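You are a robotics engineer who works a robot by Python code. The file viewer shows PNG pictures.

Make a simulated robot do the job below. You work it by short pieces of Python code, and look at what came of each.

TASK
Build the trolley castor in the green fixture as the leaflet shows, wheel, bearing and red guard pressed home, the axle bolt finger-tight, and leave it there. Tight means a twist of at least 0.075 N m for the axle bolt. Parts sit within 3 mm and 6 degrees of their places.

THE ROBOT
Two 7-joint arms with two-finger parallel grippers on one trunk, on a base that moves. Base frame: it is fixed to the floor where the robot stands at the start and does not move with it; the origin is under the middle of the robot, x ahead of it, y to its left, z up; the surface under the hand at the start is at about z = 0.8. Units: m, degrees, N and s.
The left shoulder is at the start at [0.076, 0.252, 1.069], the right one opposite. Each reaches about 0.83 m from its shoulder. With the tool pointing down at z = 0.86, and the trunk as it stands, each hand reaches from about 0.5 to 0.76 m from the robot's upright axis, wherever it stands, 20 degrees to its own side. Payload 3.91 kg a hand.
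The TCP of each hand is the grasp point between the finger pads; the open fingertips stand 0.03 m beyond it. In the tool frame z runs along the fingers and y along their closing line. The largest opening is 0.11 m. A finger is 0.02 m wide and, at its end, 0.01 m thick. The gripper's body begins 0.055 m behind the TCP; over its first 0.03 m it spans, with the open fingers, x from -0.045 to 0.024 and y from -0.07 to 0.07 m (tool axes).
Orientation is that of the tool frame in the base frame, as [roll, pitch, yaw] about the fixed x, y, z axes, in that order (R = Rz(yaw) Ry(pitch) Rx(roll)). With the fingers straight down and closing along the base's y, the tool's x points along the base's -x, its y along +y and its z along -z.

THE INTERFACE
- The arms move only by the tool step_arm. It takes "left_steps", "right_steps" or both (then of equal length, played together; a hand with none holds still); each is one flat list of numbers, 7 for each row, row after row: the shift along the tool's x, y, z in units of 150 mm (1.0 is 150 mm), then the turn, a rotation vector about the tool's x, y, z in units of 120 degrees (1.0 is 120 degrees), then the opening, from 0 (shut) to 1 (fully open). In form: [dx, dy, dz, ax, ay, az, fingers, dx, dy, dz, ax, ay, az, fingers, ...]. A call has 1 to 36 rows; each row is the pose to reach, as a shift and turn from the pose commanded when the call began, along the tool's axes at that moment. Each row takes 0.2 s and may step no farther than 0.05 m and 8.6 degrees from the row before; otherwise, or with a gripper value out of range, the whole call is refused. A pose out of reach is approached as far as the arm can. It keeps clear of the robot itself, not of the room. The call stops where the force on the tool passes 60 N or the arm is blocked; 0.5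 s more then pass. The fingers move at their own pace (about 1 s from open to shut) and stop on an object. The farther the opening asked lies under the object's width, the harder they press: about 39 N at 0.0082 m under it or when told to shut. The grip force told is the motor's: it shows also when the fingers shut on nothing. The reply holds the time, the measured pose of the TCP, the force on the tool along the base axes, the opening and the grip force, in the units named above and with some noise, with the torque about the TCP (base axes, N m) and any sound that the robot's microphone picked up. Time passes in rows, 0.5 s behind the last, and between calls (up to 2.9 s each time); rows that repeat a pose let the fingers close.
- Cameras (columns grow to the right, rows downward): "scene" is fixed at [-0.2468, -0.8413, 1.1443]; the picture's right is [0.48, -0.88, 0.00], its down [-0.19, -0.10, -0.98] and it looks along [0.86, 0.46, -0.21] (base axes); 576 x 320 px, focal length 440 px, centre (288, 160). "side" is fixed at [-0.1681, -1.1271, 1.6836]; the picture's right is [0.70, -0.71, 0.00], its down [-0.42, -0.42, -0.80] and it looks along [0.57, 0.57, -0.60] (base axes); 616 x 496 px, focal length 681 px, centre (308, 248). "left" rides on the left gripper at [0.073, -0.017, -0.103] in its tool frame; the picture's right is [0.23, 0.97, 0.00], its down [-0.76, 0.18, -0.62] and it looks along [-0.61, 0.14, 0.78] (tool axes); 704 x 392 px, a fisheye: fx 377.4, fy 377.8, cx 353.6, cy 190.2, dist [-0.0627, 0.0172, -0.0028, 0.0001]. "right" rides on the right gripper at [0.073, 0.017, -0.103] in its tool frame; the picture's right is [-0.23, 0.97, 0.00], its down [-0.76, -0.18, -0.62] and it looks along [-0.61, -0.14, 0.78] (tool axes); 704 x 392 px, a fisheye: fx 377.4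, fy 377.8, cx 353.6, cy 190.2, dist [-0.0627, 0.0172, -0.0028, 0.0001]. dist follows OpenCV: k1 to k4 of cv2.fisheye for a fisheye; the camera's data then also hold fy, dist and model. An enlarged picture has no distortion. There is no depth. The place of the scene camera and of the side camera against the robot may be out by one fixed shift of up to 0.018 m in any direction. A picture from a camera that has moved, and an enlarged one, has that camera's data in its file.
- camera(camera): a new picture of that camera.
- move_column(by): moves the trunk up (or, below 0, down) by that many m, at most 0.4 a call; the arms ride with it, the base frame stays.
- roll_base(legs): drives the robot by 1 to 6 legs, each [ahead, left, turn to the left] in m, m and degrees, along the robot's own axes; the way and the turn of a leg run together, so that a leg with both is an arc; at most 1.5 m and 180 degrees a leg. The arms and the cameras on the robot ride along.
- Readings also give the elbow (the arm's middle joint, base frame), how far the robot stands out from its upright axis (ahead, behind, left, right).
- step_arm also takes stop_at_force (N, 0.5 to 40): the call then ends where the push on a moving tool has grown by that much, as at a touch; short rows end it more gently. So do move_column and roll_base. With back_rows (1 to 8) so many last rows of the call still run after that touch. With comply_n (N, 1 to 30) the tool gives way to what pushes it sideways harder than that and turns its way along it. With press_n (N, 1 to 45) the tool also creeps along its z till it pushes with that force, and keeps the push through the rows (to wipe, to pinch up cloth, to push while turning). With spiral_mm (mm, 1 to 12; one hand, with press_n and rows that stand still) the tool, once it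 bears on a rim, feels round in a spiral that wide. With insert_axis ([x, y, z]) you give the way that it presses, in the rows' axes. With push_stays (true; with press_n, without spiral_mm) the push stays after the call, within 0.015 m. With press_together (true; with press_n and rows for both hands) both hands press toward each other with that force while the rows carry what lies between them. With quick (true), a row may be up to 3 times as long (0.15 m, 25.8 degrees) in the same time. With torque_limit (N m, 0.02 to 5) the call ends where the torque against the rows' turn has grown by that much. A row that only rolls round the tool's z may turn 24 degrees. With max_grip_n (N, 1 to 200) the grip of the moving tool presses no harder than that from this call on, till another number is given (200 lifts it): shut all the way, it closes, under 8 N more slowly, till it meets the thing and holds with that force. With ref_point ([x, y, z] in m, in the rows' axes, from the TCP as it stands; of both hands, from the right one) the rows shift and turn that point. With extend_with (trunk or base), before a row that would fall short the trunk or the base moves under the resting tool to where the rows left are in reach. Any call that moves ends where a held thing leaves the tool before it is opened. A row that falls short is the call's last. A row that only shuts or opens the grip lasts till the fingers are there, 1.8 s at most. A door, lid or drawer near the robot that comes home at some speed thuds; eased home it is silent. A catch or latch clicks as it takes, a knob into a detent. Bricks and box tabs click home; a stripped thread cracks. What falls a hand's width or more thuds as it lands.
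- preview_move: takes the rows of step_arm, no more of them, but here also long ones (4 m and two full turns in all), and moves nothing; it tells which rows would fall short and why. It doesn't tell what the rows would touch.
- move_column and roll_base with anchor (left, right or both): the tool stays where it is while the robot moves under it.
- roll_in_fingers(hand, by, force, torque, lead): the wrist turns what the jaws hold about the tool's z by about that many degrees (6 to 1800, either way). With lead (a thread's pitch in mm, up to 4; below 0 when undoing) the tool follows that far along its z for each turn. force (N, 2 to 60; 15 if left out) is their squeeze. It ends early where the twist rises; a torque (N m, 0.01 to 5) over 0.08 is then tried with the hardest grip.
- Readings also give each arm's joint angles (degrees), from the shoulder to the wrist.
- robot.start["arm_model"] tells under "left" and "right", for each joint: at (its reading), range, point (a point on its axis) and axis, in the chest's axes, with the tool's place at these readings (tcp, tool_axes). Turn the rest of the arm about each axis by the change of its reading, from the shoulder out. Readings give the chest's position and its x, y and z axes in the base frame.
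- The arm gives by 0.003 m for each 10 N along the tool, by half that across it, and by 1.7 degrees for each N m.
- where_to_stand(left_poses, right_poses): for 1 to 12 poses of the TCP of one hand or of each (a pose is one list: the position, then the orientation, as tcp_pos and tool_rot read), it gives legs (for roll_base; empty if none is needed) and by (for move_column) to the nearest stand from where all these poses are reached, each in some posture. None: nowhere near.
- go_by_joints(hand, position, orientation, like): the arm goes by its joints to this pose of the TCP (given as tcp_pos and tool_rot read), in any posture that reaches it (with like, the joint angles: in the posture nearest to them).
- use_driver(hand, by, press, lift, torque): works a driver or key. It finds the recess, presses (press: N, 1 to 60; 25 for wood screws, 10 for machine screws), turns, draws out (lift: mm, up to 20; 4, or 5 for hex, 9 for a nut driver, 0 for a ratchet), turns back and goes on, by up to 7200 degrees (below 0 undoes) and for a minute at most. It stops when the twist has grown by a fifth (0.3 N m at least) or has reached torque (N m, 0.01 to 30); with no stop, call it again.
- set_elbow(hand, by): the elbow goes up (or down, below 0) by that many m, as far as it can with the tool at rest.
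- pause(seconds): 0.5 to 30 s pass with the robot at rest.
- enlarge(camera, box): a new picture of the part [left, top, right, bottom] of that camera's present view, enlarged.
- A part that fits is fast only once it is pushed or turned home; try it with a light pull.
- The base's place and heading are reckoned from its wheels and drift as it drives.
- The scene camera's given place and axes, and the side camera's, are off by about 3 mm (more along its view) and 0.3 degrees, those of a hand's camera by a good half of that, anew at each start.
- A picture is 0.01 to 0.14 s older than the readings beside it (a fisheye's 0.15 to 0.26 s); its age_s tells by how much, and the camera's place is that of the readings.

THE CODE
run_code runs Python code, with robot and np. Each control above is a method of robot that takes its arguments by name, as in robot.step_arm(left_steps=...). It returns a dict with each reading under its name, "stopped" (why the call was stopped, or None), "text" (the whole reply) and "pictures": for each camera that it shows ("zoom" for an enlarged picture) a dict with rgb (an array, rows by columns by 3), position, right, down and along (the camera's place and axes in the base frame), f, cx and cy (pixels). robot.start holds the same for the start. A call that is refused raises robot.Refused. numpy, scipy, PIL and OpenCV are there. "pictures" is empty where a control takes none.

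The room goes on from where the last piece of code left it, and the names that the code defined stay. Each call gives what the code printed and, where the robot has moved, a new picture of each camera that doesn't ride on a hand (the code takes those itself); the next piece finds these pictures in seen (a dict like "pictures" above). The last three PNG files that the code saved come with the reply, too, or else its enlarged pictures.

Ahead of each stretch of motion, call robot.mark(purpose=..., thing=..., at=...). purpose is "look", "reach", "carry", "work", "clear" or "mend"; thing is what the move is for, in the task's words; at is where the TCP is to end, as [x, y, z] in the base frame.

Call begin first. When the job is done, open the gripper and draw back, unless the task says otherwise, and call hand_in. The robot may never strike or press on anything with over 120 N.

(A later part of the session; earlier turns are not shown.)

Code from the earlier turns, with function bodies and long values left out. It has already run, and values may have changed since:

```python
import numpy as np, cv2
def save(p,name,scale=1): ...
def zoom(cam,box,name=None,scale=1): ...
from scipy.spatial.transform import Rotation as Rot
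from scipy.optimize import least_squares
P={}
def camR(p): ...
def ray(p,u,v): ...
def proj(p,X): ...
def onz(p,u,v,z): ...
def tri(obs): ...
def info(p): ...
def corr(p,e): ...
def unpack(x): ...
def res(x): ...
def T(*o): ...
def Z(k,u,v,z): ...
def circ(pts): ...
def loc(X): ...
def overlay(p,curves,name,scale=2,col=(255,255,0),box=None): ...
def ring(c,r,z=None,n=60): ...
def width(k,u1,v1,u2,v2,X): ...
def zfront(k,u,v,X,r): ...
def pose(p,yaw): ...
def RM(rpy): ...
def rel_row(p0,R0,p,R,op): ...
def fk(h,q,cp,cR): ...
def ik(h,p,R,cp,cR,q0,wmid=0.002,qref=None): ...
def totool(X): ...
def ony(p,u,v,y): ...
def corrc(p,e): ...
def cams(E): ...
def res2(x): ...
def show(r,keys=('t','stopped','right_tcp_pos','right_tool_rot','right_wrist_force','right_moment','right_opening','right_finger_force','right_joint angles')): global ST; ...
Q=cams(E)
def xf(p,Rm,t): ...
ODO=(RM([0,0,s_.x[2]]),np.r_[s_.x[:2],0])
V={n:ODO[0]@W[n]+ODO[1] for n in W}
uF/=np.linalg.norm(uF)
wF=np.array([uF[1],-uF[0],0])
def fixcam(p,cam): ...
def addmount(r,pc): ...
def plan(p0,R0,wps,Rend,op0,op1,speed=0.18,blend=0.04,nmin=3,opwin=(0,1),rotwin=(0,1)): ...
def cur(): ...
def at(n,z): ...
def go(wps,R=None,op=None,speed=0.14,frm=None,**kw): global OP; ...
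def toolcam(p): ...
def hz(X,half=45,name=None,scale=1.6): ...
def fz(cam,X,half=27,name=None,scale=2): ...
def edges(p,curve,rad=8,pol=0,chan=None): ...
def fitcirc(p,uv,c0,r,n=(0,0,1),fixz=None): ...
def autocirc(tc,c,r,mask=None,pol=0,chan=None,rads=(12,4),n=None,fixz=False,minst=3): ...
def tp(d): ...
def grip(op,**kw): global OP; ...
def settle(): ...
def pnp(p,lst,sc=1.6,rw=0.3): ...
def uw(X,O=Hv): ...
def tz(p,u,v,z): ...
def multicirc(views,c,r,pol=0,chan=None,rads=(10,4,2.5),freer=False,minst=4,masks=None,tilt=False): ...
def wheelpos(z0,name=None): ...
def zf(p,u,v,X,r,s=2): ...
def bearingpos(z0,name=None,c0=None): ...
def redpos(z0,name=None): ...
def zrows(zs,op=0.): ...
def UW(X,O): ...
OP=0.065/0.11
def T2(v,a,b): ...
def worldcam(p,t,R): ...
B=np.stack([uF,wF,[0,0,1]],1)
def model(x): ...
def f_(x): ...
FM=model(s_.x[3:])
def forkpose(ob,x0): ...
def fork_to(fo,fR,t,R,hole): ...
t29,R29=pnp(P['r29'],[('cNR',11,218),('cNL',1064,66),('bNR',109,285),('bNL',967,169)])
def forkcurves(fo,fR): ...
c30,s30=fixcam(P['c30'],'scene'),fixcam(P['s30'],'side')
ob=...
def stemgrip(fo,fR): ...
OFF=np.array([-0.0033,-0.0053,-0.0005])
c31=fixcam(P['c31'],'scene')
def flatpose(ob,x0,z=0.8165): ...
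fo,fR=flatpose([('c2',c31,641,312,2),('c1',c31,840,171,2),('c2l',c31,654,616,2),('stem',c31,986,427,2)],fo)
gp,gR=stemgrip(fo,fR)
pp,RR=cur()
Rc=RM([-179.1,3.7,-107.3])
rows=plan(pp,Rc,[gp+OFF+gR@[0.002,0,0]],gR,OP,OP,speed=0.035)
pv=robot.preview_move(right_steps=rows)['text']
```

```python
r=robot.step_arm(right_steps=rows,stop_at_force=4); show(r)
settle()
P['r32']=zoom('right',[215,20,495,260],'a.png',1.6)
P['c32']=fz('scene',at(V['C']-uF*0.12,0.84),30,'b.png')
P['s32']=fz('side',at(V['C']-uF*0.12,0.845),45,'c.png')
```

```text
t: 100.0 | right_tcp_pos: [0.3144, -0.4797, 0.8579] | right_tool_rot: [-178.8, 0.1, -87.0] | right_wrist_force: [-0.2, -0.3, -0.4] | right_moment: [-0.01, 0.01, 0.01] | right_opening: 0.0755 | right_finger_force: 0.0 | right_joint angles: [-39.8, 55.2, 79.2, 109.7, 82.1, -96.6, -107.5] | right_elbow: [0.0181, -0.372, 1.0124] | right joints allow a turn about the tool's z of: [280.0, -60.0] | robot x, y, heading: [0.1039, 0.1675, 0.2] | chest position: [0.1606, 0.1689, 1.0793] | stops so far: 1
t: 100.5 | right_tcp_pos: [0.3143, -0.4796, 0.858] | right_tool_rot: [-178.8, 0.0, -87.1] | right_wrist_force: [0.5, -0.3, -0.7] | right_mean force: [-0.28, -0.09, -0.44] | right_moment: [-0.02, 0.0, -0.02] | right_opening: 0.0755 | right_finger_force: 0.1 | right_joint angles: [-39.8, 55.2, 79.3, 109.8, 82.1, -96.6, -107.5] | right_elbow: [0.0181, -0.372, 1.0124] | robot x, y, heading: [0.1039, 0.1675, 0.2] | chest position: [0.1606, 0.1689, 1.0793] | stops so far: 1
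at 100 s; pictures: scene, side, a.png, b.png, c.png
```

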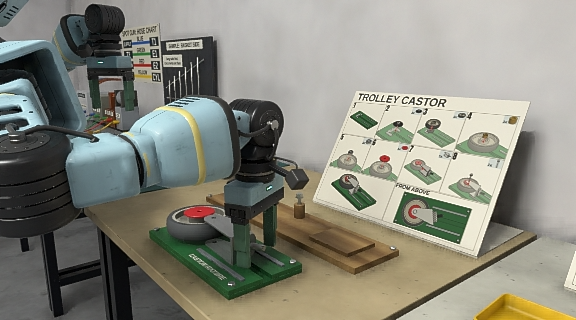

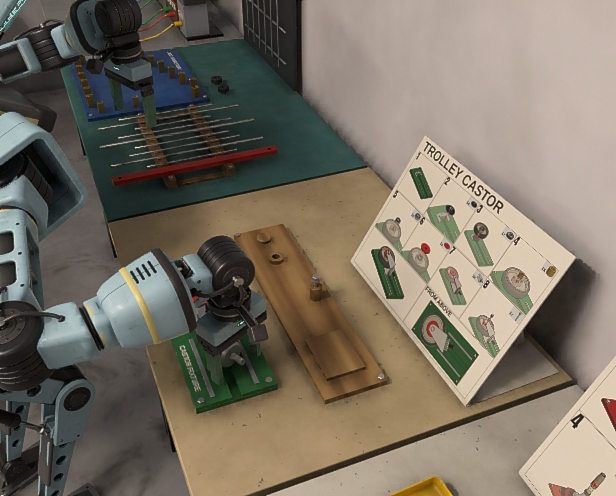

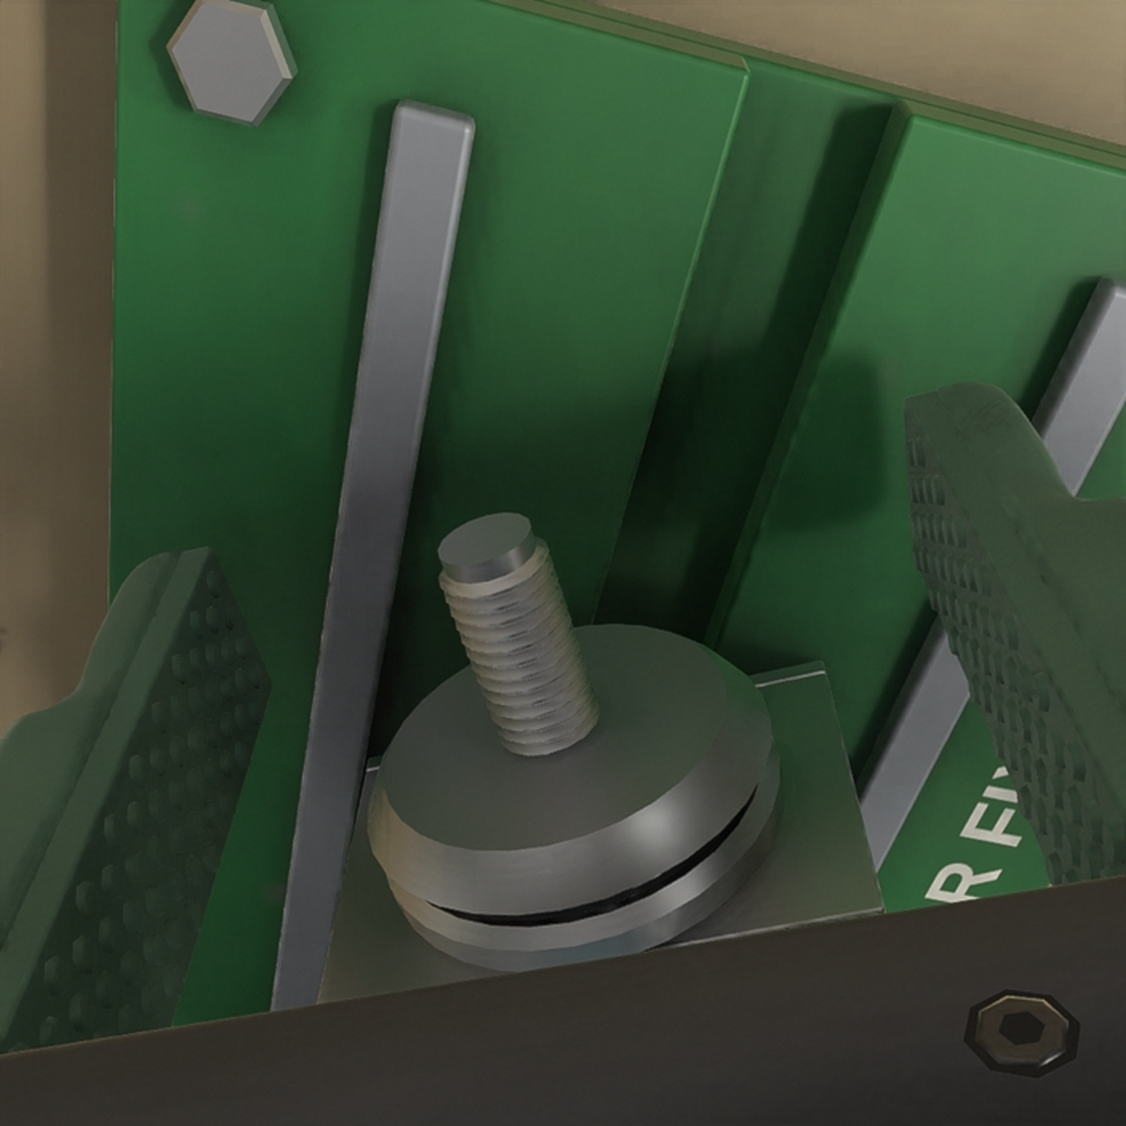

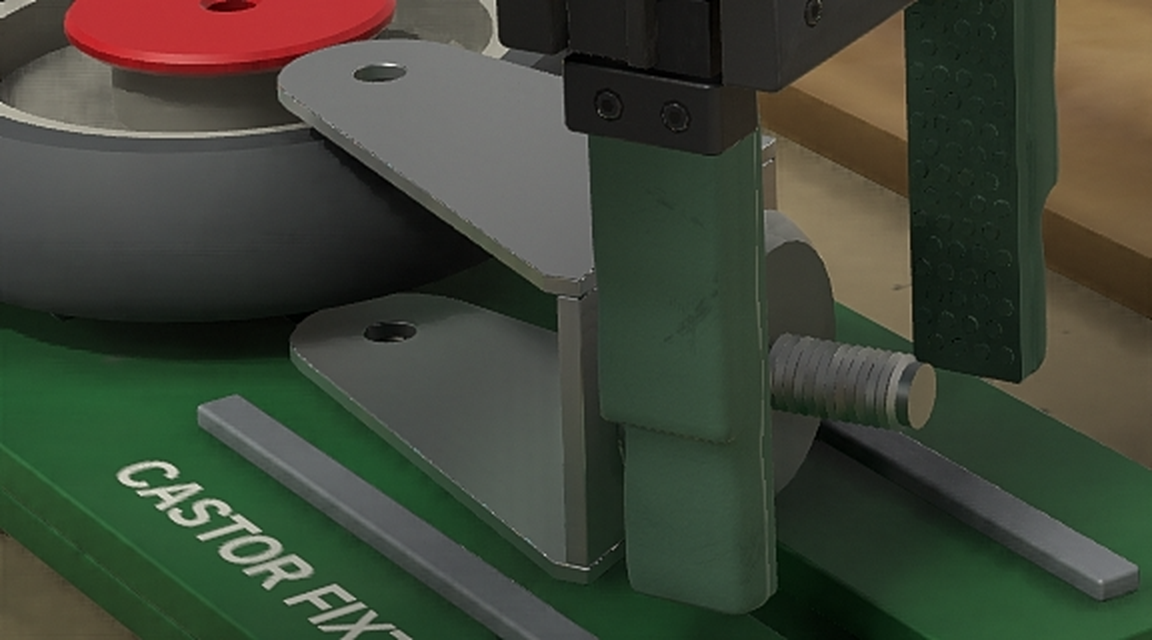

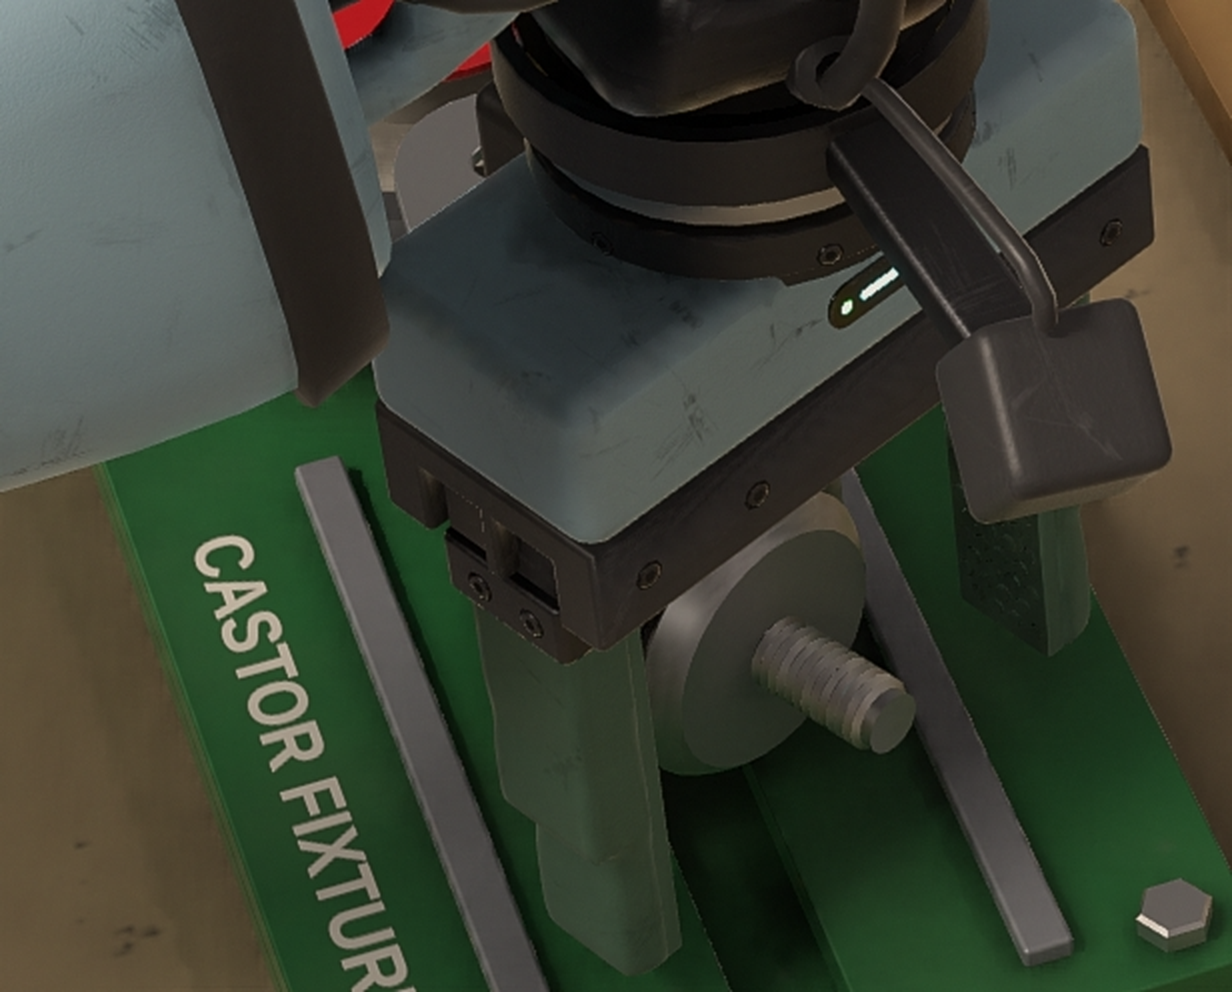

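```python
c32,s32=fixcam(P['c32'],'scene'),fixcam(P['s32'],'side')
fo,fR=forkpose([('hU',c32,380,72,2),('hL',c32,390,331,2),('c2',c32,577,281,2),('c2l',c32,589,584,2),('c1',c32,776,139,2),('stem',c32,922,395,2),('stem',s32,893,723,2)],fo)
fo,fR=flatpose([('hU',c32,380,72,2),('hL',c32,390,331,2),('c2',c32,577,281,2),('c2l',c32,589,584,2),('c1',c32,776,139,2),('stem',c32,922,395,2),('stem',s32,893,723,2)],fo)
FW=lambda n:fo+fR@B@FM[n]
t32,R32=pnp(P['r32'],[('bNR',226,59),(FW('stem'),485,539),(FW('c2l'),821,661),(at(V['C']-uF*0.2197+wF*0.008,0.8158),749,69),(at(V['C']-uF*0.2197-wF*0.008,0.8158),910,114)])
print(Rot.from_matrix(R32).as_euler('xyz',degrees=True))
tc=toolcam(P['r32']); st_=R32.T@(FW('stem')-t32); print('stem tip',st_*1000,onz(tc,485/1.6,539/1.6,st_[2])*1000,'root',onz(tc,551/1.6,727/1.6,st_[2])*1000)
gp,gR=stemgrip(fo,fR); print(R32.T@(gp-t32)*1000,np.degrees(Rot.from_matrix(R32.T@gR).as_rotvec()))
```

```text
fork hole (u,w,z bottom) [-56.8  -0.6 816.3] rot about u,w,z [-0.16  0.15  4.56] res [-0.1  0.3  0.5 -0.2  0.9 -0.2  0.  -0.1 -1.  -0.3 -0.3  0.4 -0.1  0.1]
c2l [-154.9  -21.8  816. ] c1l [-124.4   33.8  816.2]
flat fork [-57.5  -1.  816.5] yaw 4.57 [-0.1  0.4  0.4  0.2  1.1 -1.1  0.  -0.5 -0.8 -0.5 -0.1 -0.  -0.5  0.6]
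pnp tcp [ 0.3174 -0.4731  0.8584] d [3.13 6.46 0.42] rot [0.03 0.06 0.13] res [-0.1  0.8 -0.6 -0.4 -0.2  0.2  4.8  0.5 -0.3 -2.1]
[-178.8574    0.0294  -86.9739]
stem tip [10.2103 -6.1431 17.4238] [10.1232 -6.062  17.4238] root [-14.6378  -4.9402  17.4238]
[-0.3158 -6.0338 -1.9556] [-1.1431  0.0008 -2.8636]
at 100 s; pictures: none, as the robot has not moved
```

```python
go([gp+gR@[-0.0012,0.0001,0]],gR,0.024,speed=0.009,frm=(t32,R32))
r=grip(0)
P['r33']=zoom('right',[215,20,495,260],'a.png',1.6)
P['c33']=fz('scene',at(V['C']-uF*0.12,0.84),30)
overlay(fixcam(P['c33'],'scene'),forkcurves(fo,fR),'b.png')
P['s33']=fz('side',at(V['C']-uF*0.12,0.845),45,'c.png')
```

```text
t: 101.7 | right_tcp_pos: [0.3195, -0.4773, 0.8608] | right_tool_rot: [-179.7, 0.2, -84.4] | right_wrist_force: [0.2, -1.5, 0.1] | right_moment: [0.01, -0.01, 0.0] | right_opening: 0.024 | right_finger_force: 0.1 | right_joint angles: [-40.0, 56.6, 79.1, 109.4, 82.3, -97.3, -109.1] | right_elbow: [0.0276, -0.3776, 1.0154] | right joints allow a turn about the tool's z of: [280.0, -60.0] | robot x, y, heading: [0.1038, 0.1675, 0.2] | chest position: [0.1606, 0.1689, 1.0793] | stops so far: 1
t: 102.5 | right_tcp_pos: [0.3198, -0.4771, 0.8609] | right_tool_rot: [179.6, -0.1, -84.4] | right_wrist_force: [0.5, 0.1, 1.3] | right_mean force: [0.22, -0.01, -0.34] | right_moment: [0.0, -0.02, -0.01] | right_opening: 0.0113 | right_finger_force: 39.3 | right_joint angles: [-40.2, 56.9, 79.1, 109.5, 82.0, -97.5, -108.8] | right_elbow: [0.0307, -0.3753, 1.0139] | right joints allow a turn about the tool's z of: [280.0, -60.0] | robot x, y, heading: [0.1038, 0.1675, 0.2] | chest position: [0.1606, 0.1689, 1.0793] | stops so far: 1
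at 103 s; pictures: scene, side, a.png, b.png, c.png
```

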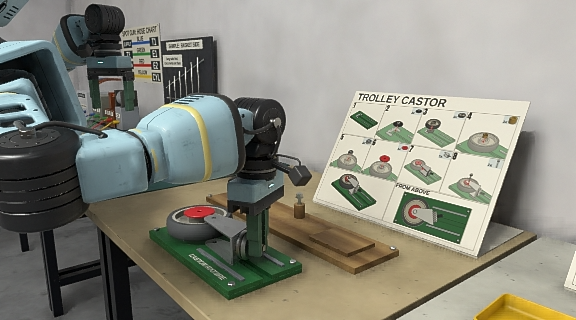

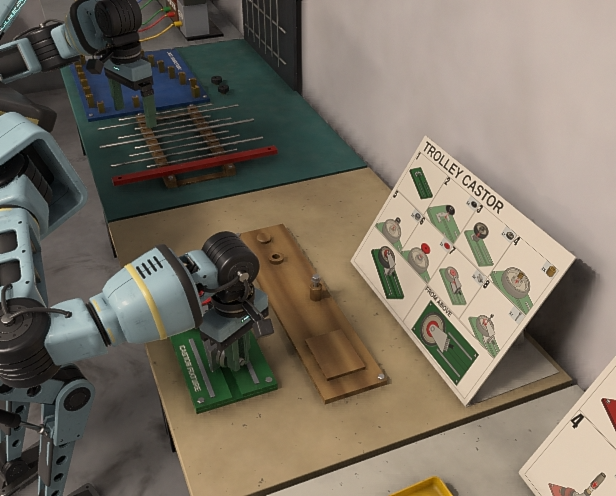

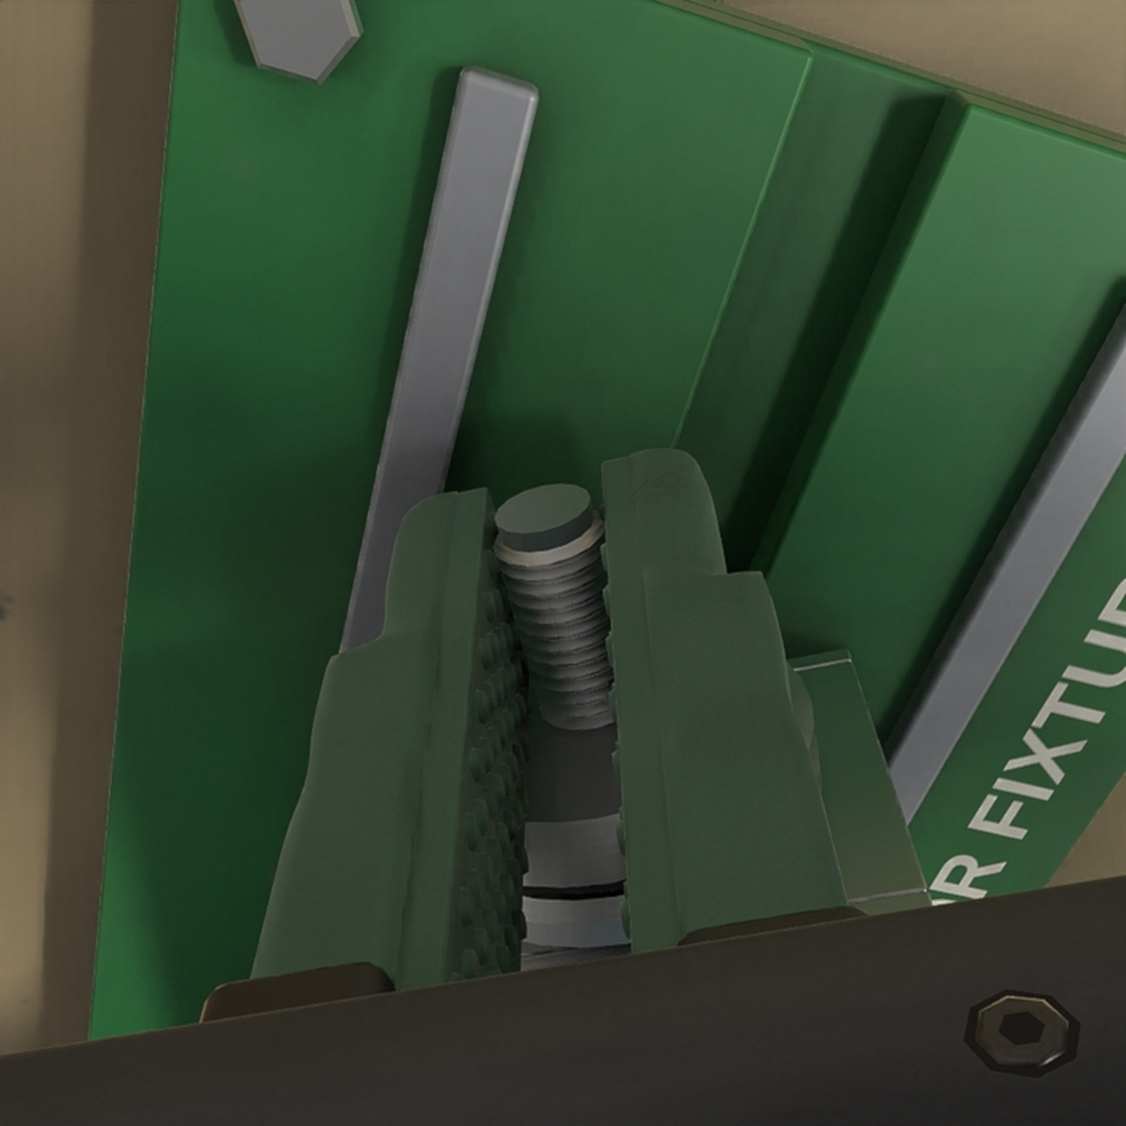

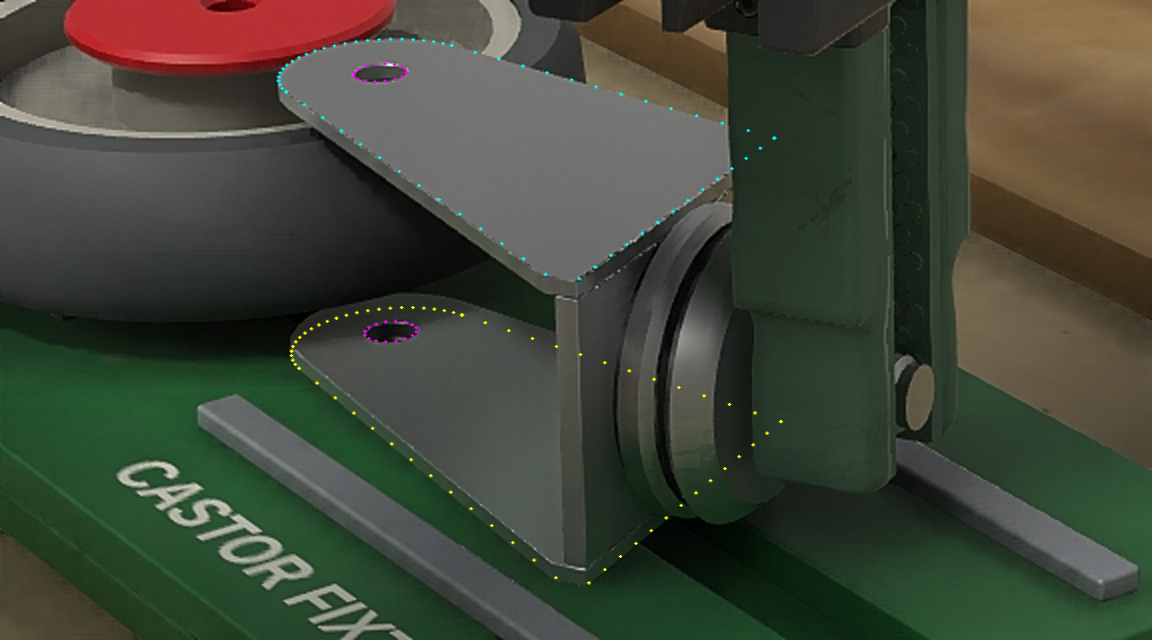

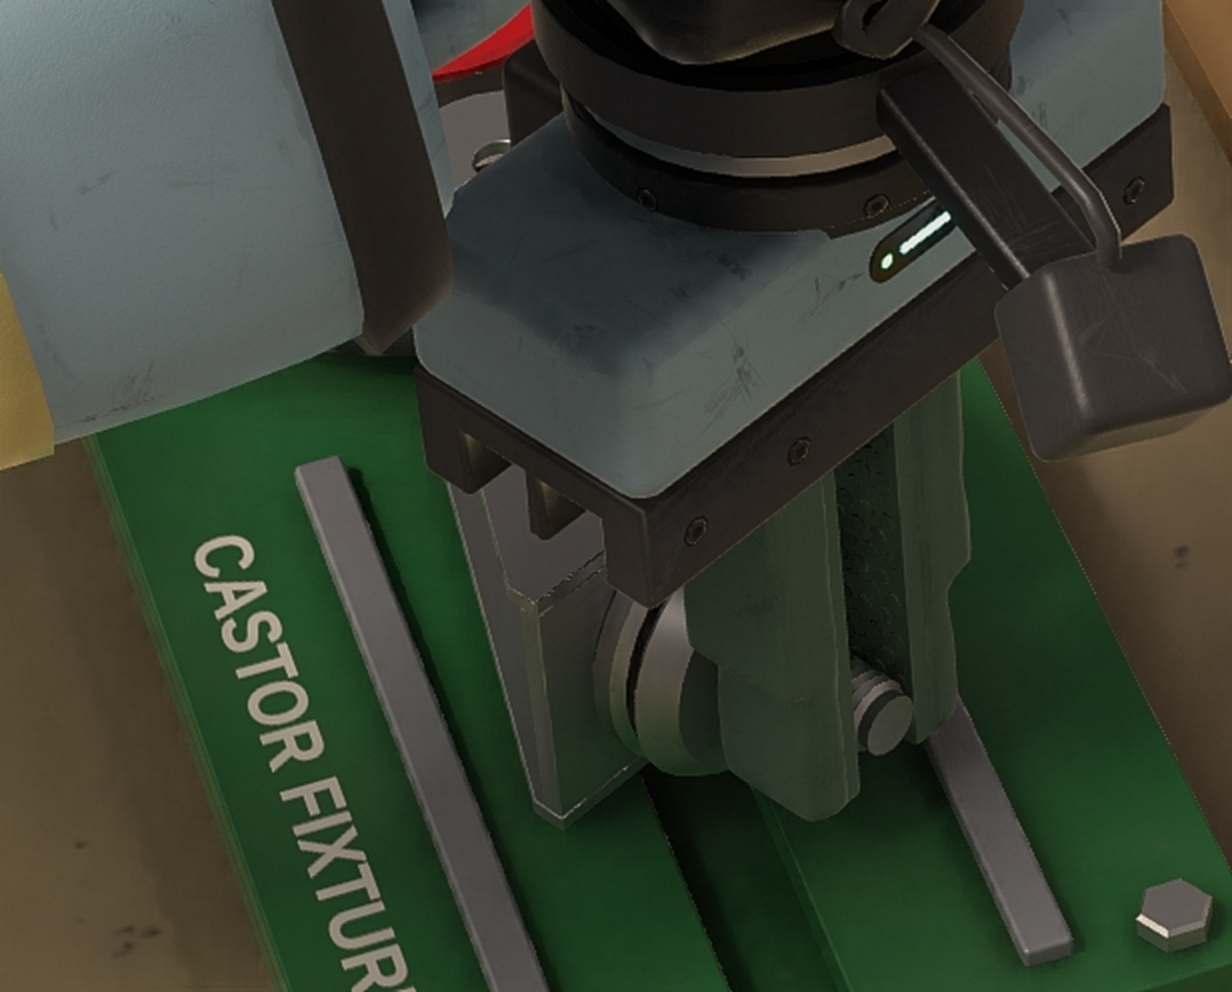

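```python
pp,RR=cur(); tT=pp-OFF
def slide(fo,fR,tT,RR,hole,n,dz=0.0005,rotn=2,**kw):
    yaw=np.degrees(Rot.from_matrix(fR).as_rotvec()[2]); rows=[]
    d=hole-fo; du,dw=d@uF,d@wF
    for i in range(1,n+1):
        e=(1-np.cos(np.pi*i/n))/2; k=min(1,i/rotn); Rz=RM([0,0,-yaw*k])
        p=fo+uF*du*e+wF*dw*k+Rz@(tT-fo)+[0,0,dz*k]
        rows+=rel_row(tT,RR,p,Rz@RR,0)
    r=robot.step_arm(right_steps=[float(x) for x in rows],**kw); show(r); return r
robot.mark(purpose='work',thing='fork',at=[float(x) for x in at(V['C']-uF*0.110+wF*0.012,0.861)+OFF])
slide(fo,fR,tT,RR,V['C']-uF*0.041,7,rotn=4,stop_at_force=7)
settle()
P['c34']=fz('scene',at(V['C']-uF*0.07,0.842),30)
overlay(fixcam(P['c34'],'scene'),forkcurves(at(V['C']-uF*0.041,0.8165),np.eye(3))+[ring(np.array([0.3714,-0.3107,0.8549]),0.0459)],'b.png')
P['s34']=fz('side',at(V['C']-uF*0.07,0.845),45,'c.png')
```

```text
t: 104.7 | right_tcp_pos: [0.319, -0.4594, 0.8616] | right_tool_rot: [179.7, 0.1, -88.8] | right_wrist_force: [-0.3, 0.5, 1.1] | right_moment: [-0.01, -0.01, 0.0] | right_opening: 0.0113 | right_finger_force: 39.0 | right_joint angles: [-39.8, 55.7, 78.9, 113.2, 82.2, -98.2, -101.8] | right_elbow: [0.0246, -0.3724, 1.0138] | right joints allow a turn about the tool's z of: [270.0, -70.0] | robot x, y, heading: [0.1039, 0.1675, 0.2] | chest position: [0.1607, 0.1687, 1.0793] | stops so far: 1
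t: 105.2 | right_tcp_pos: [0.319, -0.4594, 0.8615] | right_tool_rot: [179.6, 0.1, -88.8] | right_wrist_force: [0.6, -0.4, 0.6] | right_mean force: [-0.09, -0.19, -0.07] | right_moment: [0.03, 0.0, 0.01] | right_opening: 0.0113 | right_finger_force: 38.9 | right_joint angles: [-39.8, 55.7, 78.9, 113.2, 82.2, -98.2, -101.8] | right_elbow: [0.0246, -0.3724, 1.0138] | robot x, y, heading: [0.1039, 0.1675, 0.2] | chest position: [0.1607, 0.1687, 1.0793] | stops so far: 1
at 105 s; pictures: scene, side, b.png, c.png
```

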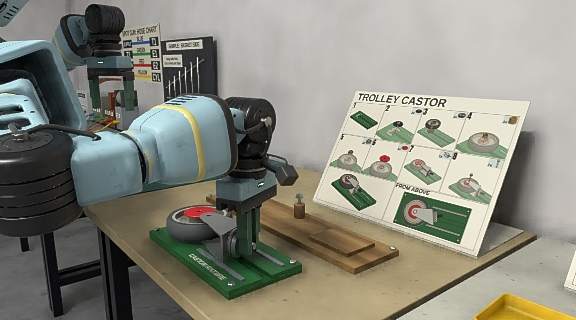

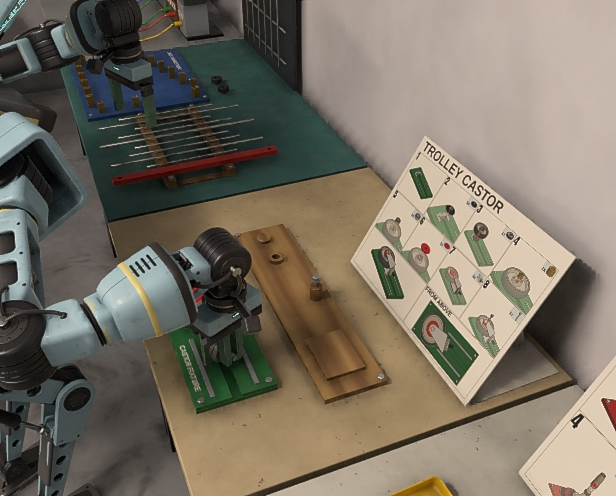

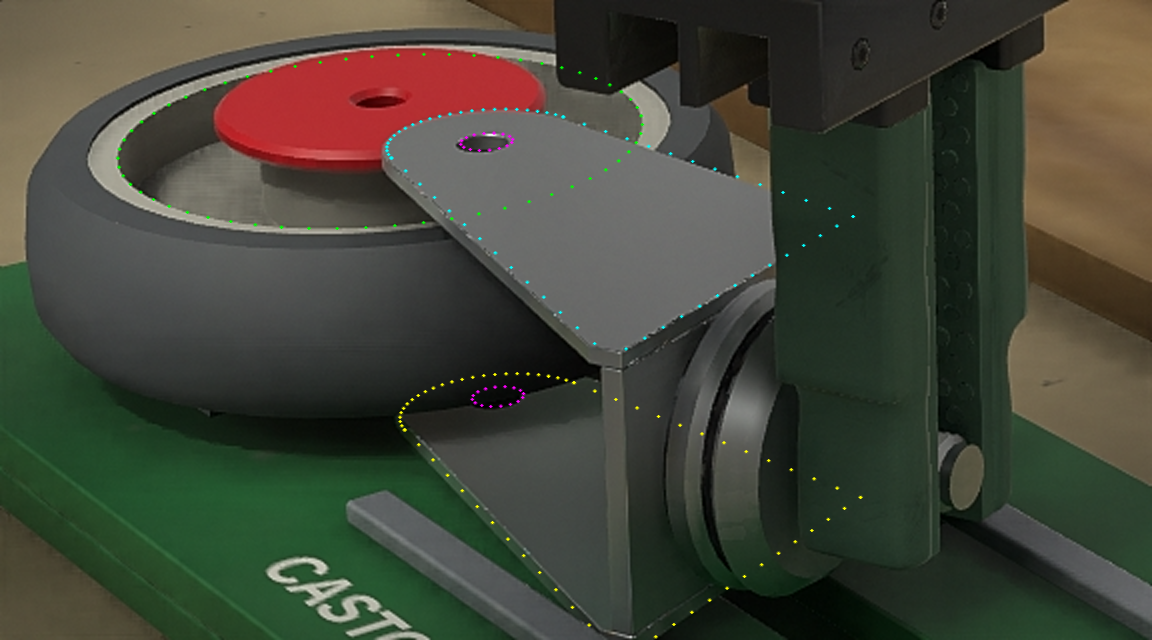

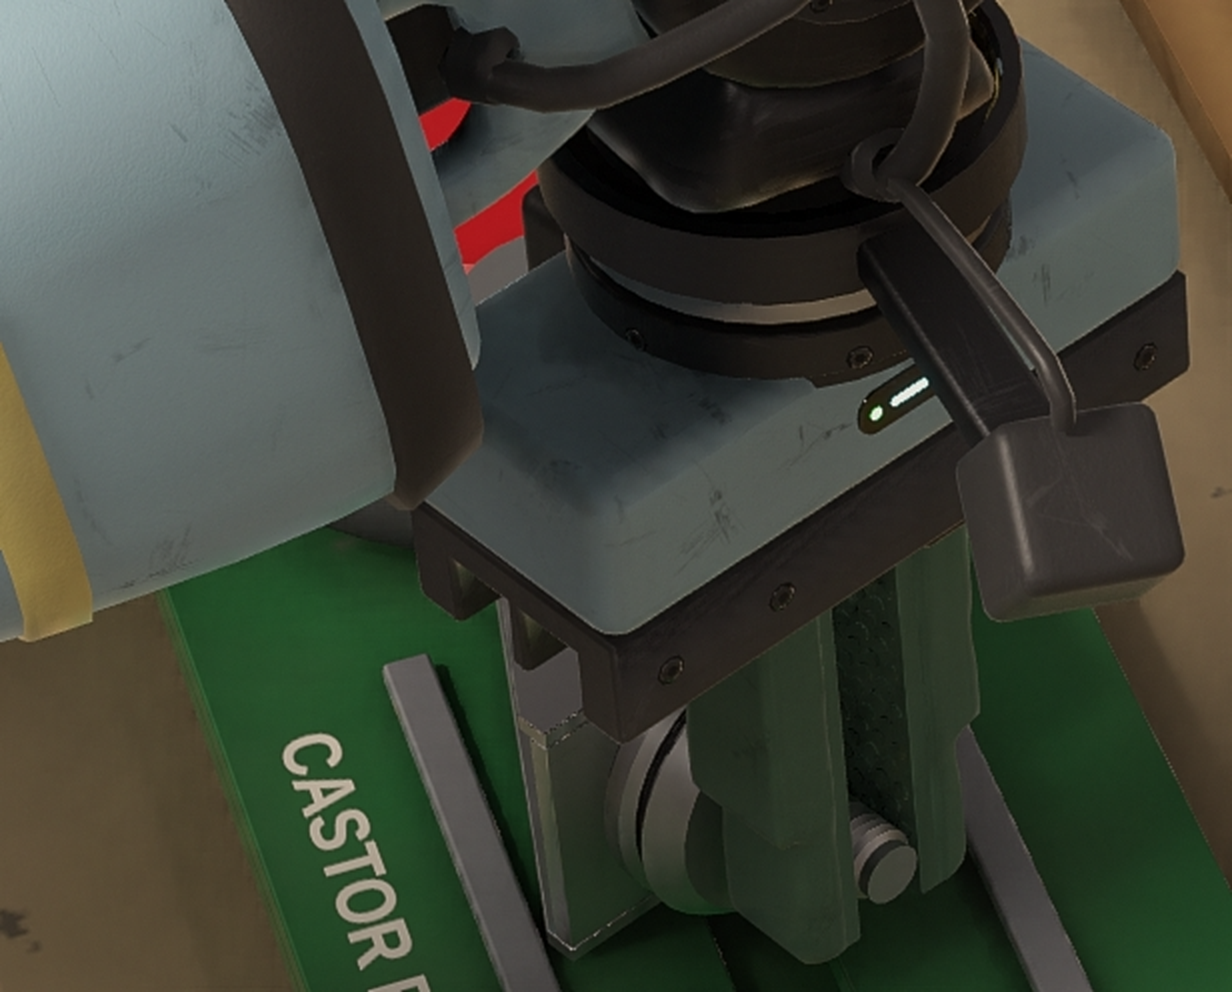

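```python
c34,s34=fixcam(P['c34'],'scene'),fixcam(P['s34'],'side')
fo,fR=flatpose([('hU',c34,483,143,2),('c2',c34,622,352,2),('stem',c34,966,478,2),('stem',s34,893,875,2),('c2l',s34,571,961,2),('c2',s34,546,736,2)],fo)
pp,RR=cur(); tT=pp-OFF
slide(fo,fR,tT,RR,V['C']+uF*0.0003+wF*0.0008,12,dz=0.0003,rotn=8,stop_at_force=7)
settle()
P['c35']=fz('scene',at(V['C']-uF*0.04,0.845),30)
overlay(fixcam(P['c35'],'scene'),forkcurves(at(V['C']+wF*0.0008,0.8165),np.eye(3))+[ring(np.array([0.3714,-0.3107,0.8549]),0.0459)],'b.png')
P['s35']=fz('side',at(V['C']-uF*0.05,0.845),45,'c.png')
P['c35b']=fz('scene',at(V['C'],0.865),12,'a.png')
```

```text
flat fork [-41.4  -1.  816.5] yaw 0.01 [-0.1  0.2 -0.  -0.4  0.4 -0.5 -0.6  0.4  1.3  0.1 -0.8 -0.3]
t: 107.9 | right_tcp_pos: [0.3359, -0.4235, 0.8614] | right_tool_rot: [179.6, 0.1, -88.8] | right_wrist_force: [0.2, 0.2, -0.1] | right_moment: [0.08, -0.06, -0.01] | right_opening: 0.0113 | right_finger_force: 38.8 | right_joint angles: [-40.2, 57.5, 77.6, 119.4, 83.1, -97.6, -93.6] | right_elbow: [0.0325, -0.381, 1.0153] | right joints allow a turn about the tool's z of: [270.0, -80.0] | robot x, y, heading: [0.1038, 0.1675, 0.2] | chest position: [0.1605, 0.168, 1.0807] | stops so far: 1
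t: 108.4 | right_tcp_pos: [0.336, -0.4235, 0.8613] | right_tool_rot: [179.7, 0.0, -88.7] | right_wrist_force: [0.6, -0.4, 0.1] | right_mean force: [-0.4, -0.39, -0.21] | right_moment: [0.07, 0.05, 0.03] | right_opening: 0.0113 | right_finger_force: 39.3 | right_joint angles: [-40.1, 57.5, 77.6, 119.4, 83.1, -97.7, -93.6] | right_elbow: [0.0325, -0.381, 1.0153] | robot x, y, heading: [0.1038, 0.1675, 0.2] | chest position: [0.1605, 0.1679, 1.0806] | stops so far: 1
at 108 s; pictures: scene, side, b.png, c.png, a.png
```

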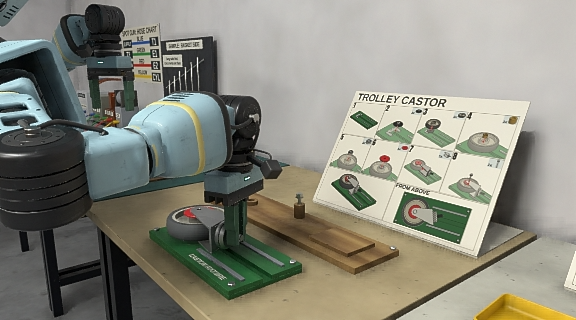

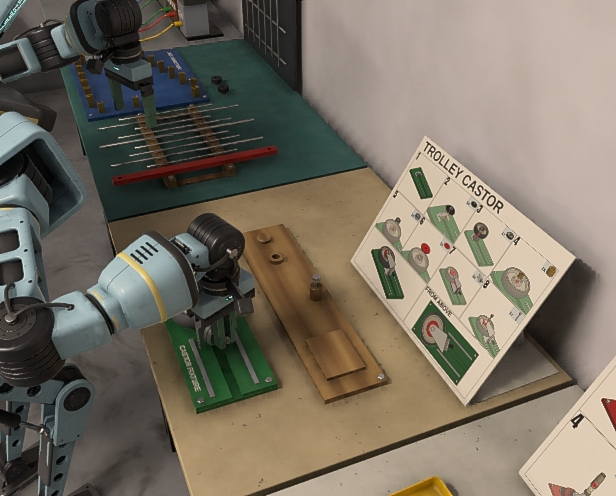

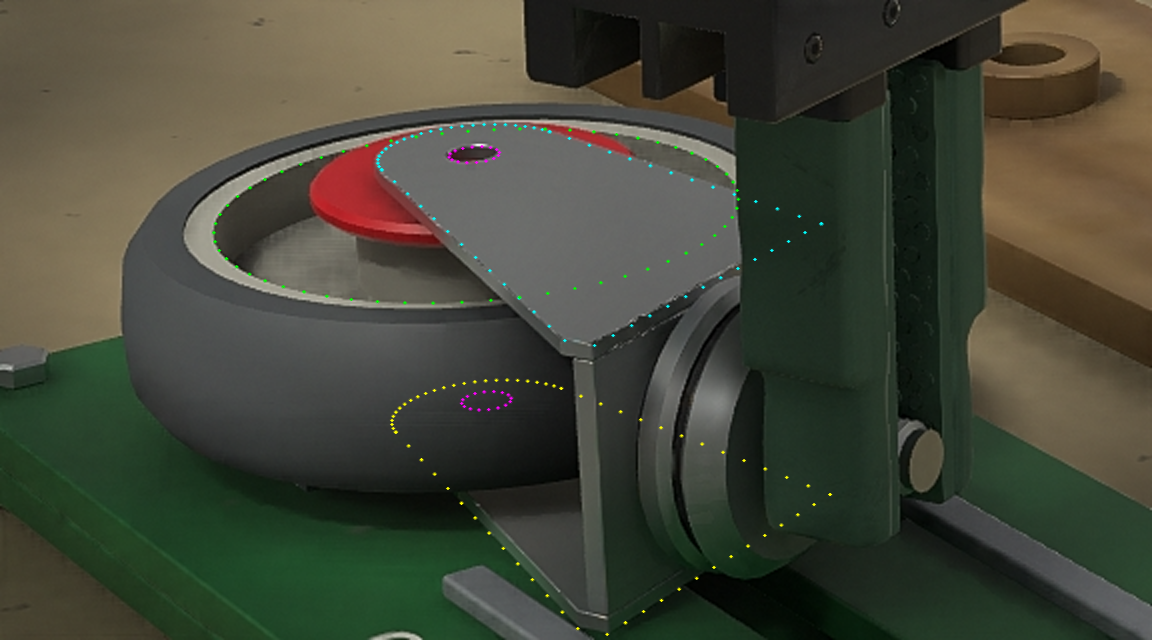

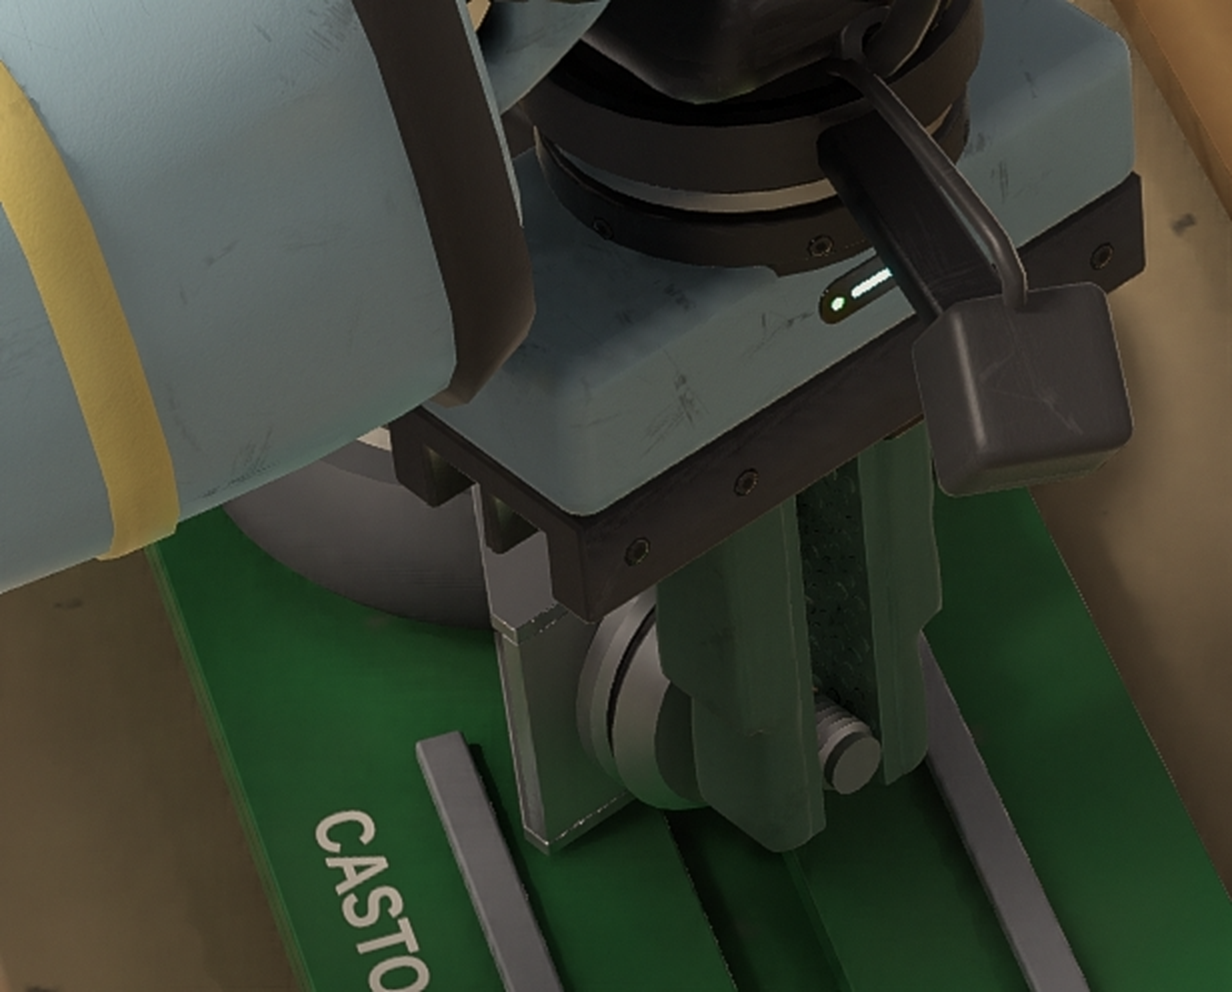

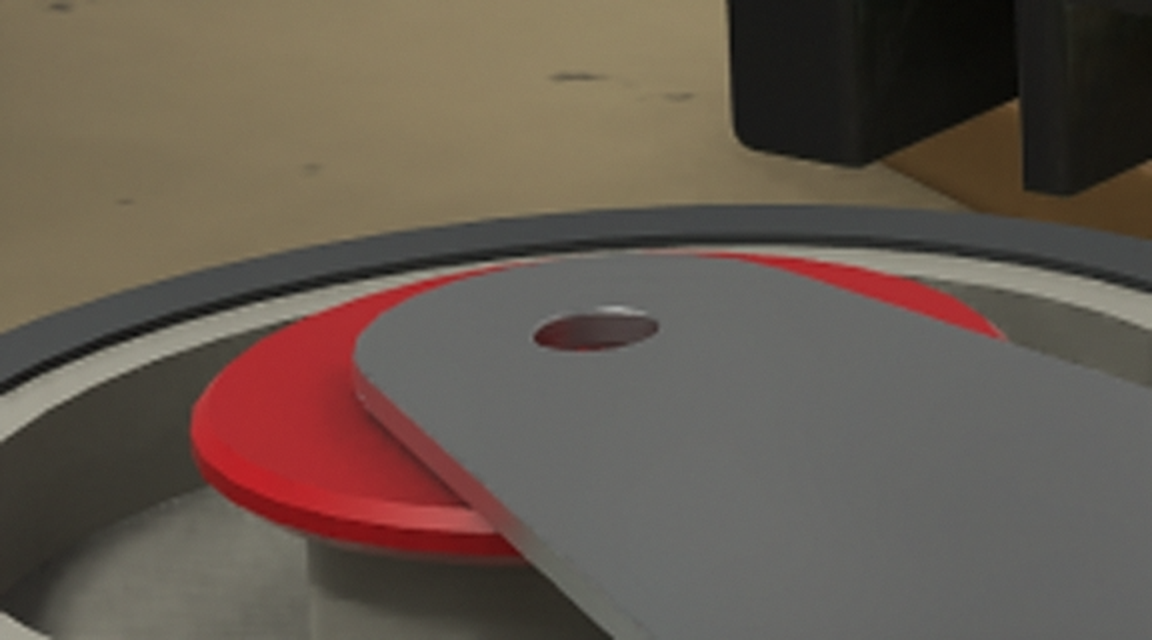

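```python
c35,s35,c35b=fixcam(P['c35'],'scene'),fixcam(P['s35'],'side'),fixcam(P['c35b'],'scene')
ob=[('hU',c35b,596,328,2),('c2',c35,593,346,2),('c2l',c35,607,634,2),('stem',c35,928,461,2),('stem',s35,857,765,2),('c2l',s35,549,856,2),('c2',s35,516,630,2)]
forkpose(ob,fo); fo,fR=flatpose(ob,fo)
print('hole by ray',UW(onz(c35b,298,164,0.8657),V['C']))
cv=ring(np.array([0.3714,-0.3107,0.8549]),0.0459,n=120); uv,st=edges(c35,cv,3,1)
ok=(st>6)&((uv[:,0]<240)|(uv[:,1]<85))&(uv[:,0]<365)
x,e=fitcirc(c35,uv[ok],np.array([0.3714,-0.3107,0.8549]),0.0459,fixz=0.8549); print(x,np.median(abs(e)),UW(at(x,0),V['C']))
cv=ring(np.array([0.3714,-0.3107,0.8549]),0.0459,n=120); c23=fixcam(P['c23'],'scene'); uv,st=edges(c23,cv,4,1); ok=st>6
x,e=fitcirc(c23,uv[ok],np.array([0.3714,-0.3107,0.8549]),0.0459,fixz=0.8549); print('earlier',x,UW(at(x,0),V['C']))
print('red hole before',UW(onz(c34,380/2,97/2,0.8622),V['C']))
```

```text
fork hole (u,w,z bottom) [  0.7   1.3 816.7] rot about u,w,z [-0.73 -0.08  0.04] res [-0.1  0.1 -0.4 -0.8  0.8 -1.  -1.   0.6 -0.1  0.6  0.7 -0.5  0.2  0.7]
c2l [-95.5 -27.5 816.5] c1l [-69.4  30.3 817.2]
flat fork [  1.    0.8 816.5] yaw 0.21 [-0.1  1.   0.5 -1.3 -0.2 -1.1 -1.1  1.9  0.2  1.1 -0.2 -0.9  1.4 -0.1]
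hole by ray [  1.5   1.1 865.7]
[ 0.3715 -0.3106  0.046 ] 0.08128919026472586 [0.5 1.3 0. ]
earlier [ 0.3711 -0.311   0.046 ] [0.  1.2 0. ]
red hole before [  0.9   1.4 862.2]
at 108 s; pictures: none, as the robot has not moved
```

```python
rs=xf(Q['r_small'],*ODO)
hv=np.array([onz(rs,u/1.6,v/1.6,0.866) for u,v in [(429,722),(466,738),(455,774),(415,788),(376,766),(387,733)]])
hc=hv.mean(0); an=np.degrees(np.arctan2(*(hv-hc)[:,[1,0]].T)); print(an,np.linalg.norm(hv-hc,axis=1))
a0=np.degrees(np.angle(np.exp(1j*np.radians(an*6)).mean()))/6; print('vertex azimuth',a0)
cands=[((a0+30+60*k+90)+180)%360-180 for k in range(6)]; yb=min(cands,key=lambda y:abs(y+135)); print(cands,yb)
RB=RM([180,0,yb]); OFF=np.array([-0.0037,-0.005,0])
pp,RR=cur(); rr=rel_row(pp,RR,at(pp,0.93),RR,0.2)
for w in [at('bolt',0.93),at('bolt',0.889),at('bolt',0.975),at('C',0.975),at('C',0.9)]: rr+=rel_row(pp,RR,w+OFF,RB,0.2)
pv=robot.preview_move(right_steps=[float(x) for x in rr])['text']; print(pv)
robot.mark(purpose='clear',thing='fork',at=[float(x) for x in at(pp,0.93)])
grip(0.025)
if pv.startswith('every'):
    pp,RR=cur()
    robot.mark(purpose='reach',thing='axle bolt',at=[float(x) for x in at('bolt',0.889)+OFF])
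    go([at(pp+RR@[0.012,0,0],0.935),at('bolt',0.935)+OFF,at('bolt',0.903)+OFF],RB,0.025,speed=0.12,blend=0.022,rotwin=(0.33,0.95))
    settle()
    P['r36']=zoom('right',[290,50,420,180],'a.png',1.6)
    P['c36']=fz('scene',at('bolt',0.862),18,'b.png')
    P['c36f']=fz('scene',at(V['C']-uF*0.04,0.845),30,'c.png')
```

```text
[ 158.9896  102.1605   39.8266  -18.473   -83.0036 -140.0878] [0.0065 0.0076 0.0069 0.0071 0.0075 0.007 ]
vertex azimuth -20.095041003593597
[np.float64(99.90495899640644), np.float64(159.90495899640644), np.float64(-140.09504100359356), np.float64(-80.09504100359356), np.float64(-20.095041003593565), np.float64(39.90495899640632)] -140.09504100359356
every row is in reach
t: 110.0 | right_tcp_pos: [0.3363, -0.4237, 0.861] | right_tool_rot: [179.7, 0.0, -88.7] | right_wrist_force: [-0.8, 0.4, -0.2] | right_mean force: [-0.01, 0.18, -0.92] | right_moment: [0.02, 0.01, 0.01] | right_opening: 0.025 | right_finger_force: 0.0 | right_joint angles: [-40.1, 57.6, 77.5, 119.3, 83.1, -97.6, -93.7] | right_elbow: [0.034, -0.3805, 1.0205] | right joints allow a turn about the tool's z of: [270.0, -80.0] | robot x, y, heading: [0.1038, 0.1675, 0.2] | chest position: [0.1604, 0.1681, 1.0806] | stops so far: 1
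t: 113.5 | right_tcp_pos: [0.5483, -0.4349, 0.9042] | right_tool_rot: [-179.9, 0.1, -140.5] | right_wrist_force: [-0.2, 0.7, -0.3] | right_moment: [-0.01, 0.04, -0.02] | right_opening: 0.025 | right_finger_force: 0.1 | right_joint angles: [-45.1, 95.8, 80.3, 85.4, 91.0, -93.1, -38.4] | right_elbow: [0.2418, -0.4127, 1.0744] | right joints allow a turn about the tool's z of: [210.0, -130.0] | robot x, y, heading: [0.1038, 0.1675, 0.2] | chest position: [0.1608, 0.1673, 1.0771] | stops so far: 1
t: 114.0 | right_tcp_pos: [0.5483, -0.4348, 0.9045] | right_tool_rot: [-179.9, 0.1, -140.4] | right_wrist_force: [0.0, -0.2, 0.2] | right_mean force: [-0.03, -0.05, -0.11] | right_moment: [0.01, 0.01, -0.03] | right_opening: 0.025 | right_finger_force: 0.0 | right_joint angles: [-45.1, 95.7, 80.3, 85.5, 91.0, -93.1, -38.4] | right_elbow: [0.2418, -0.4127, 1.0744] | robot x, y, heading: [0.1038, 0.1675, 0.2] | chest position: [0.1608, 0.1673, 1.0771] | stops so far: 1
at 114 s; pictures: scene, side, a.png, b.png, c.png
```

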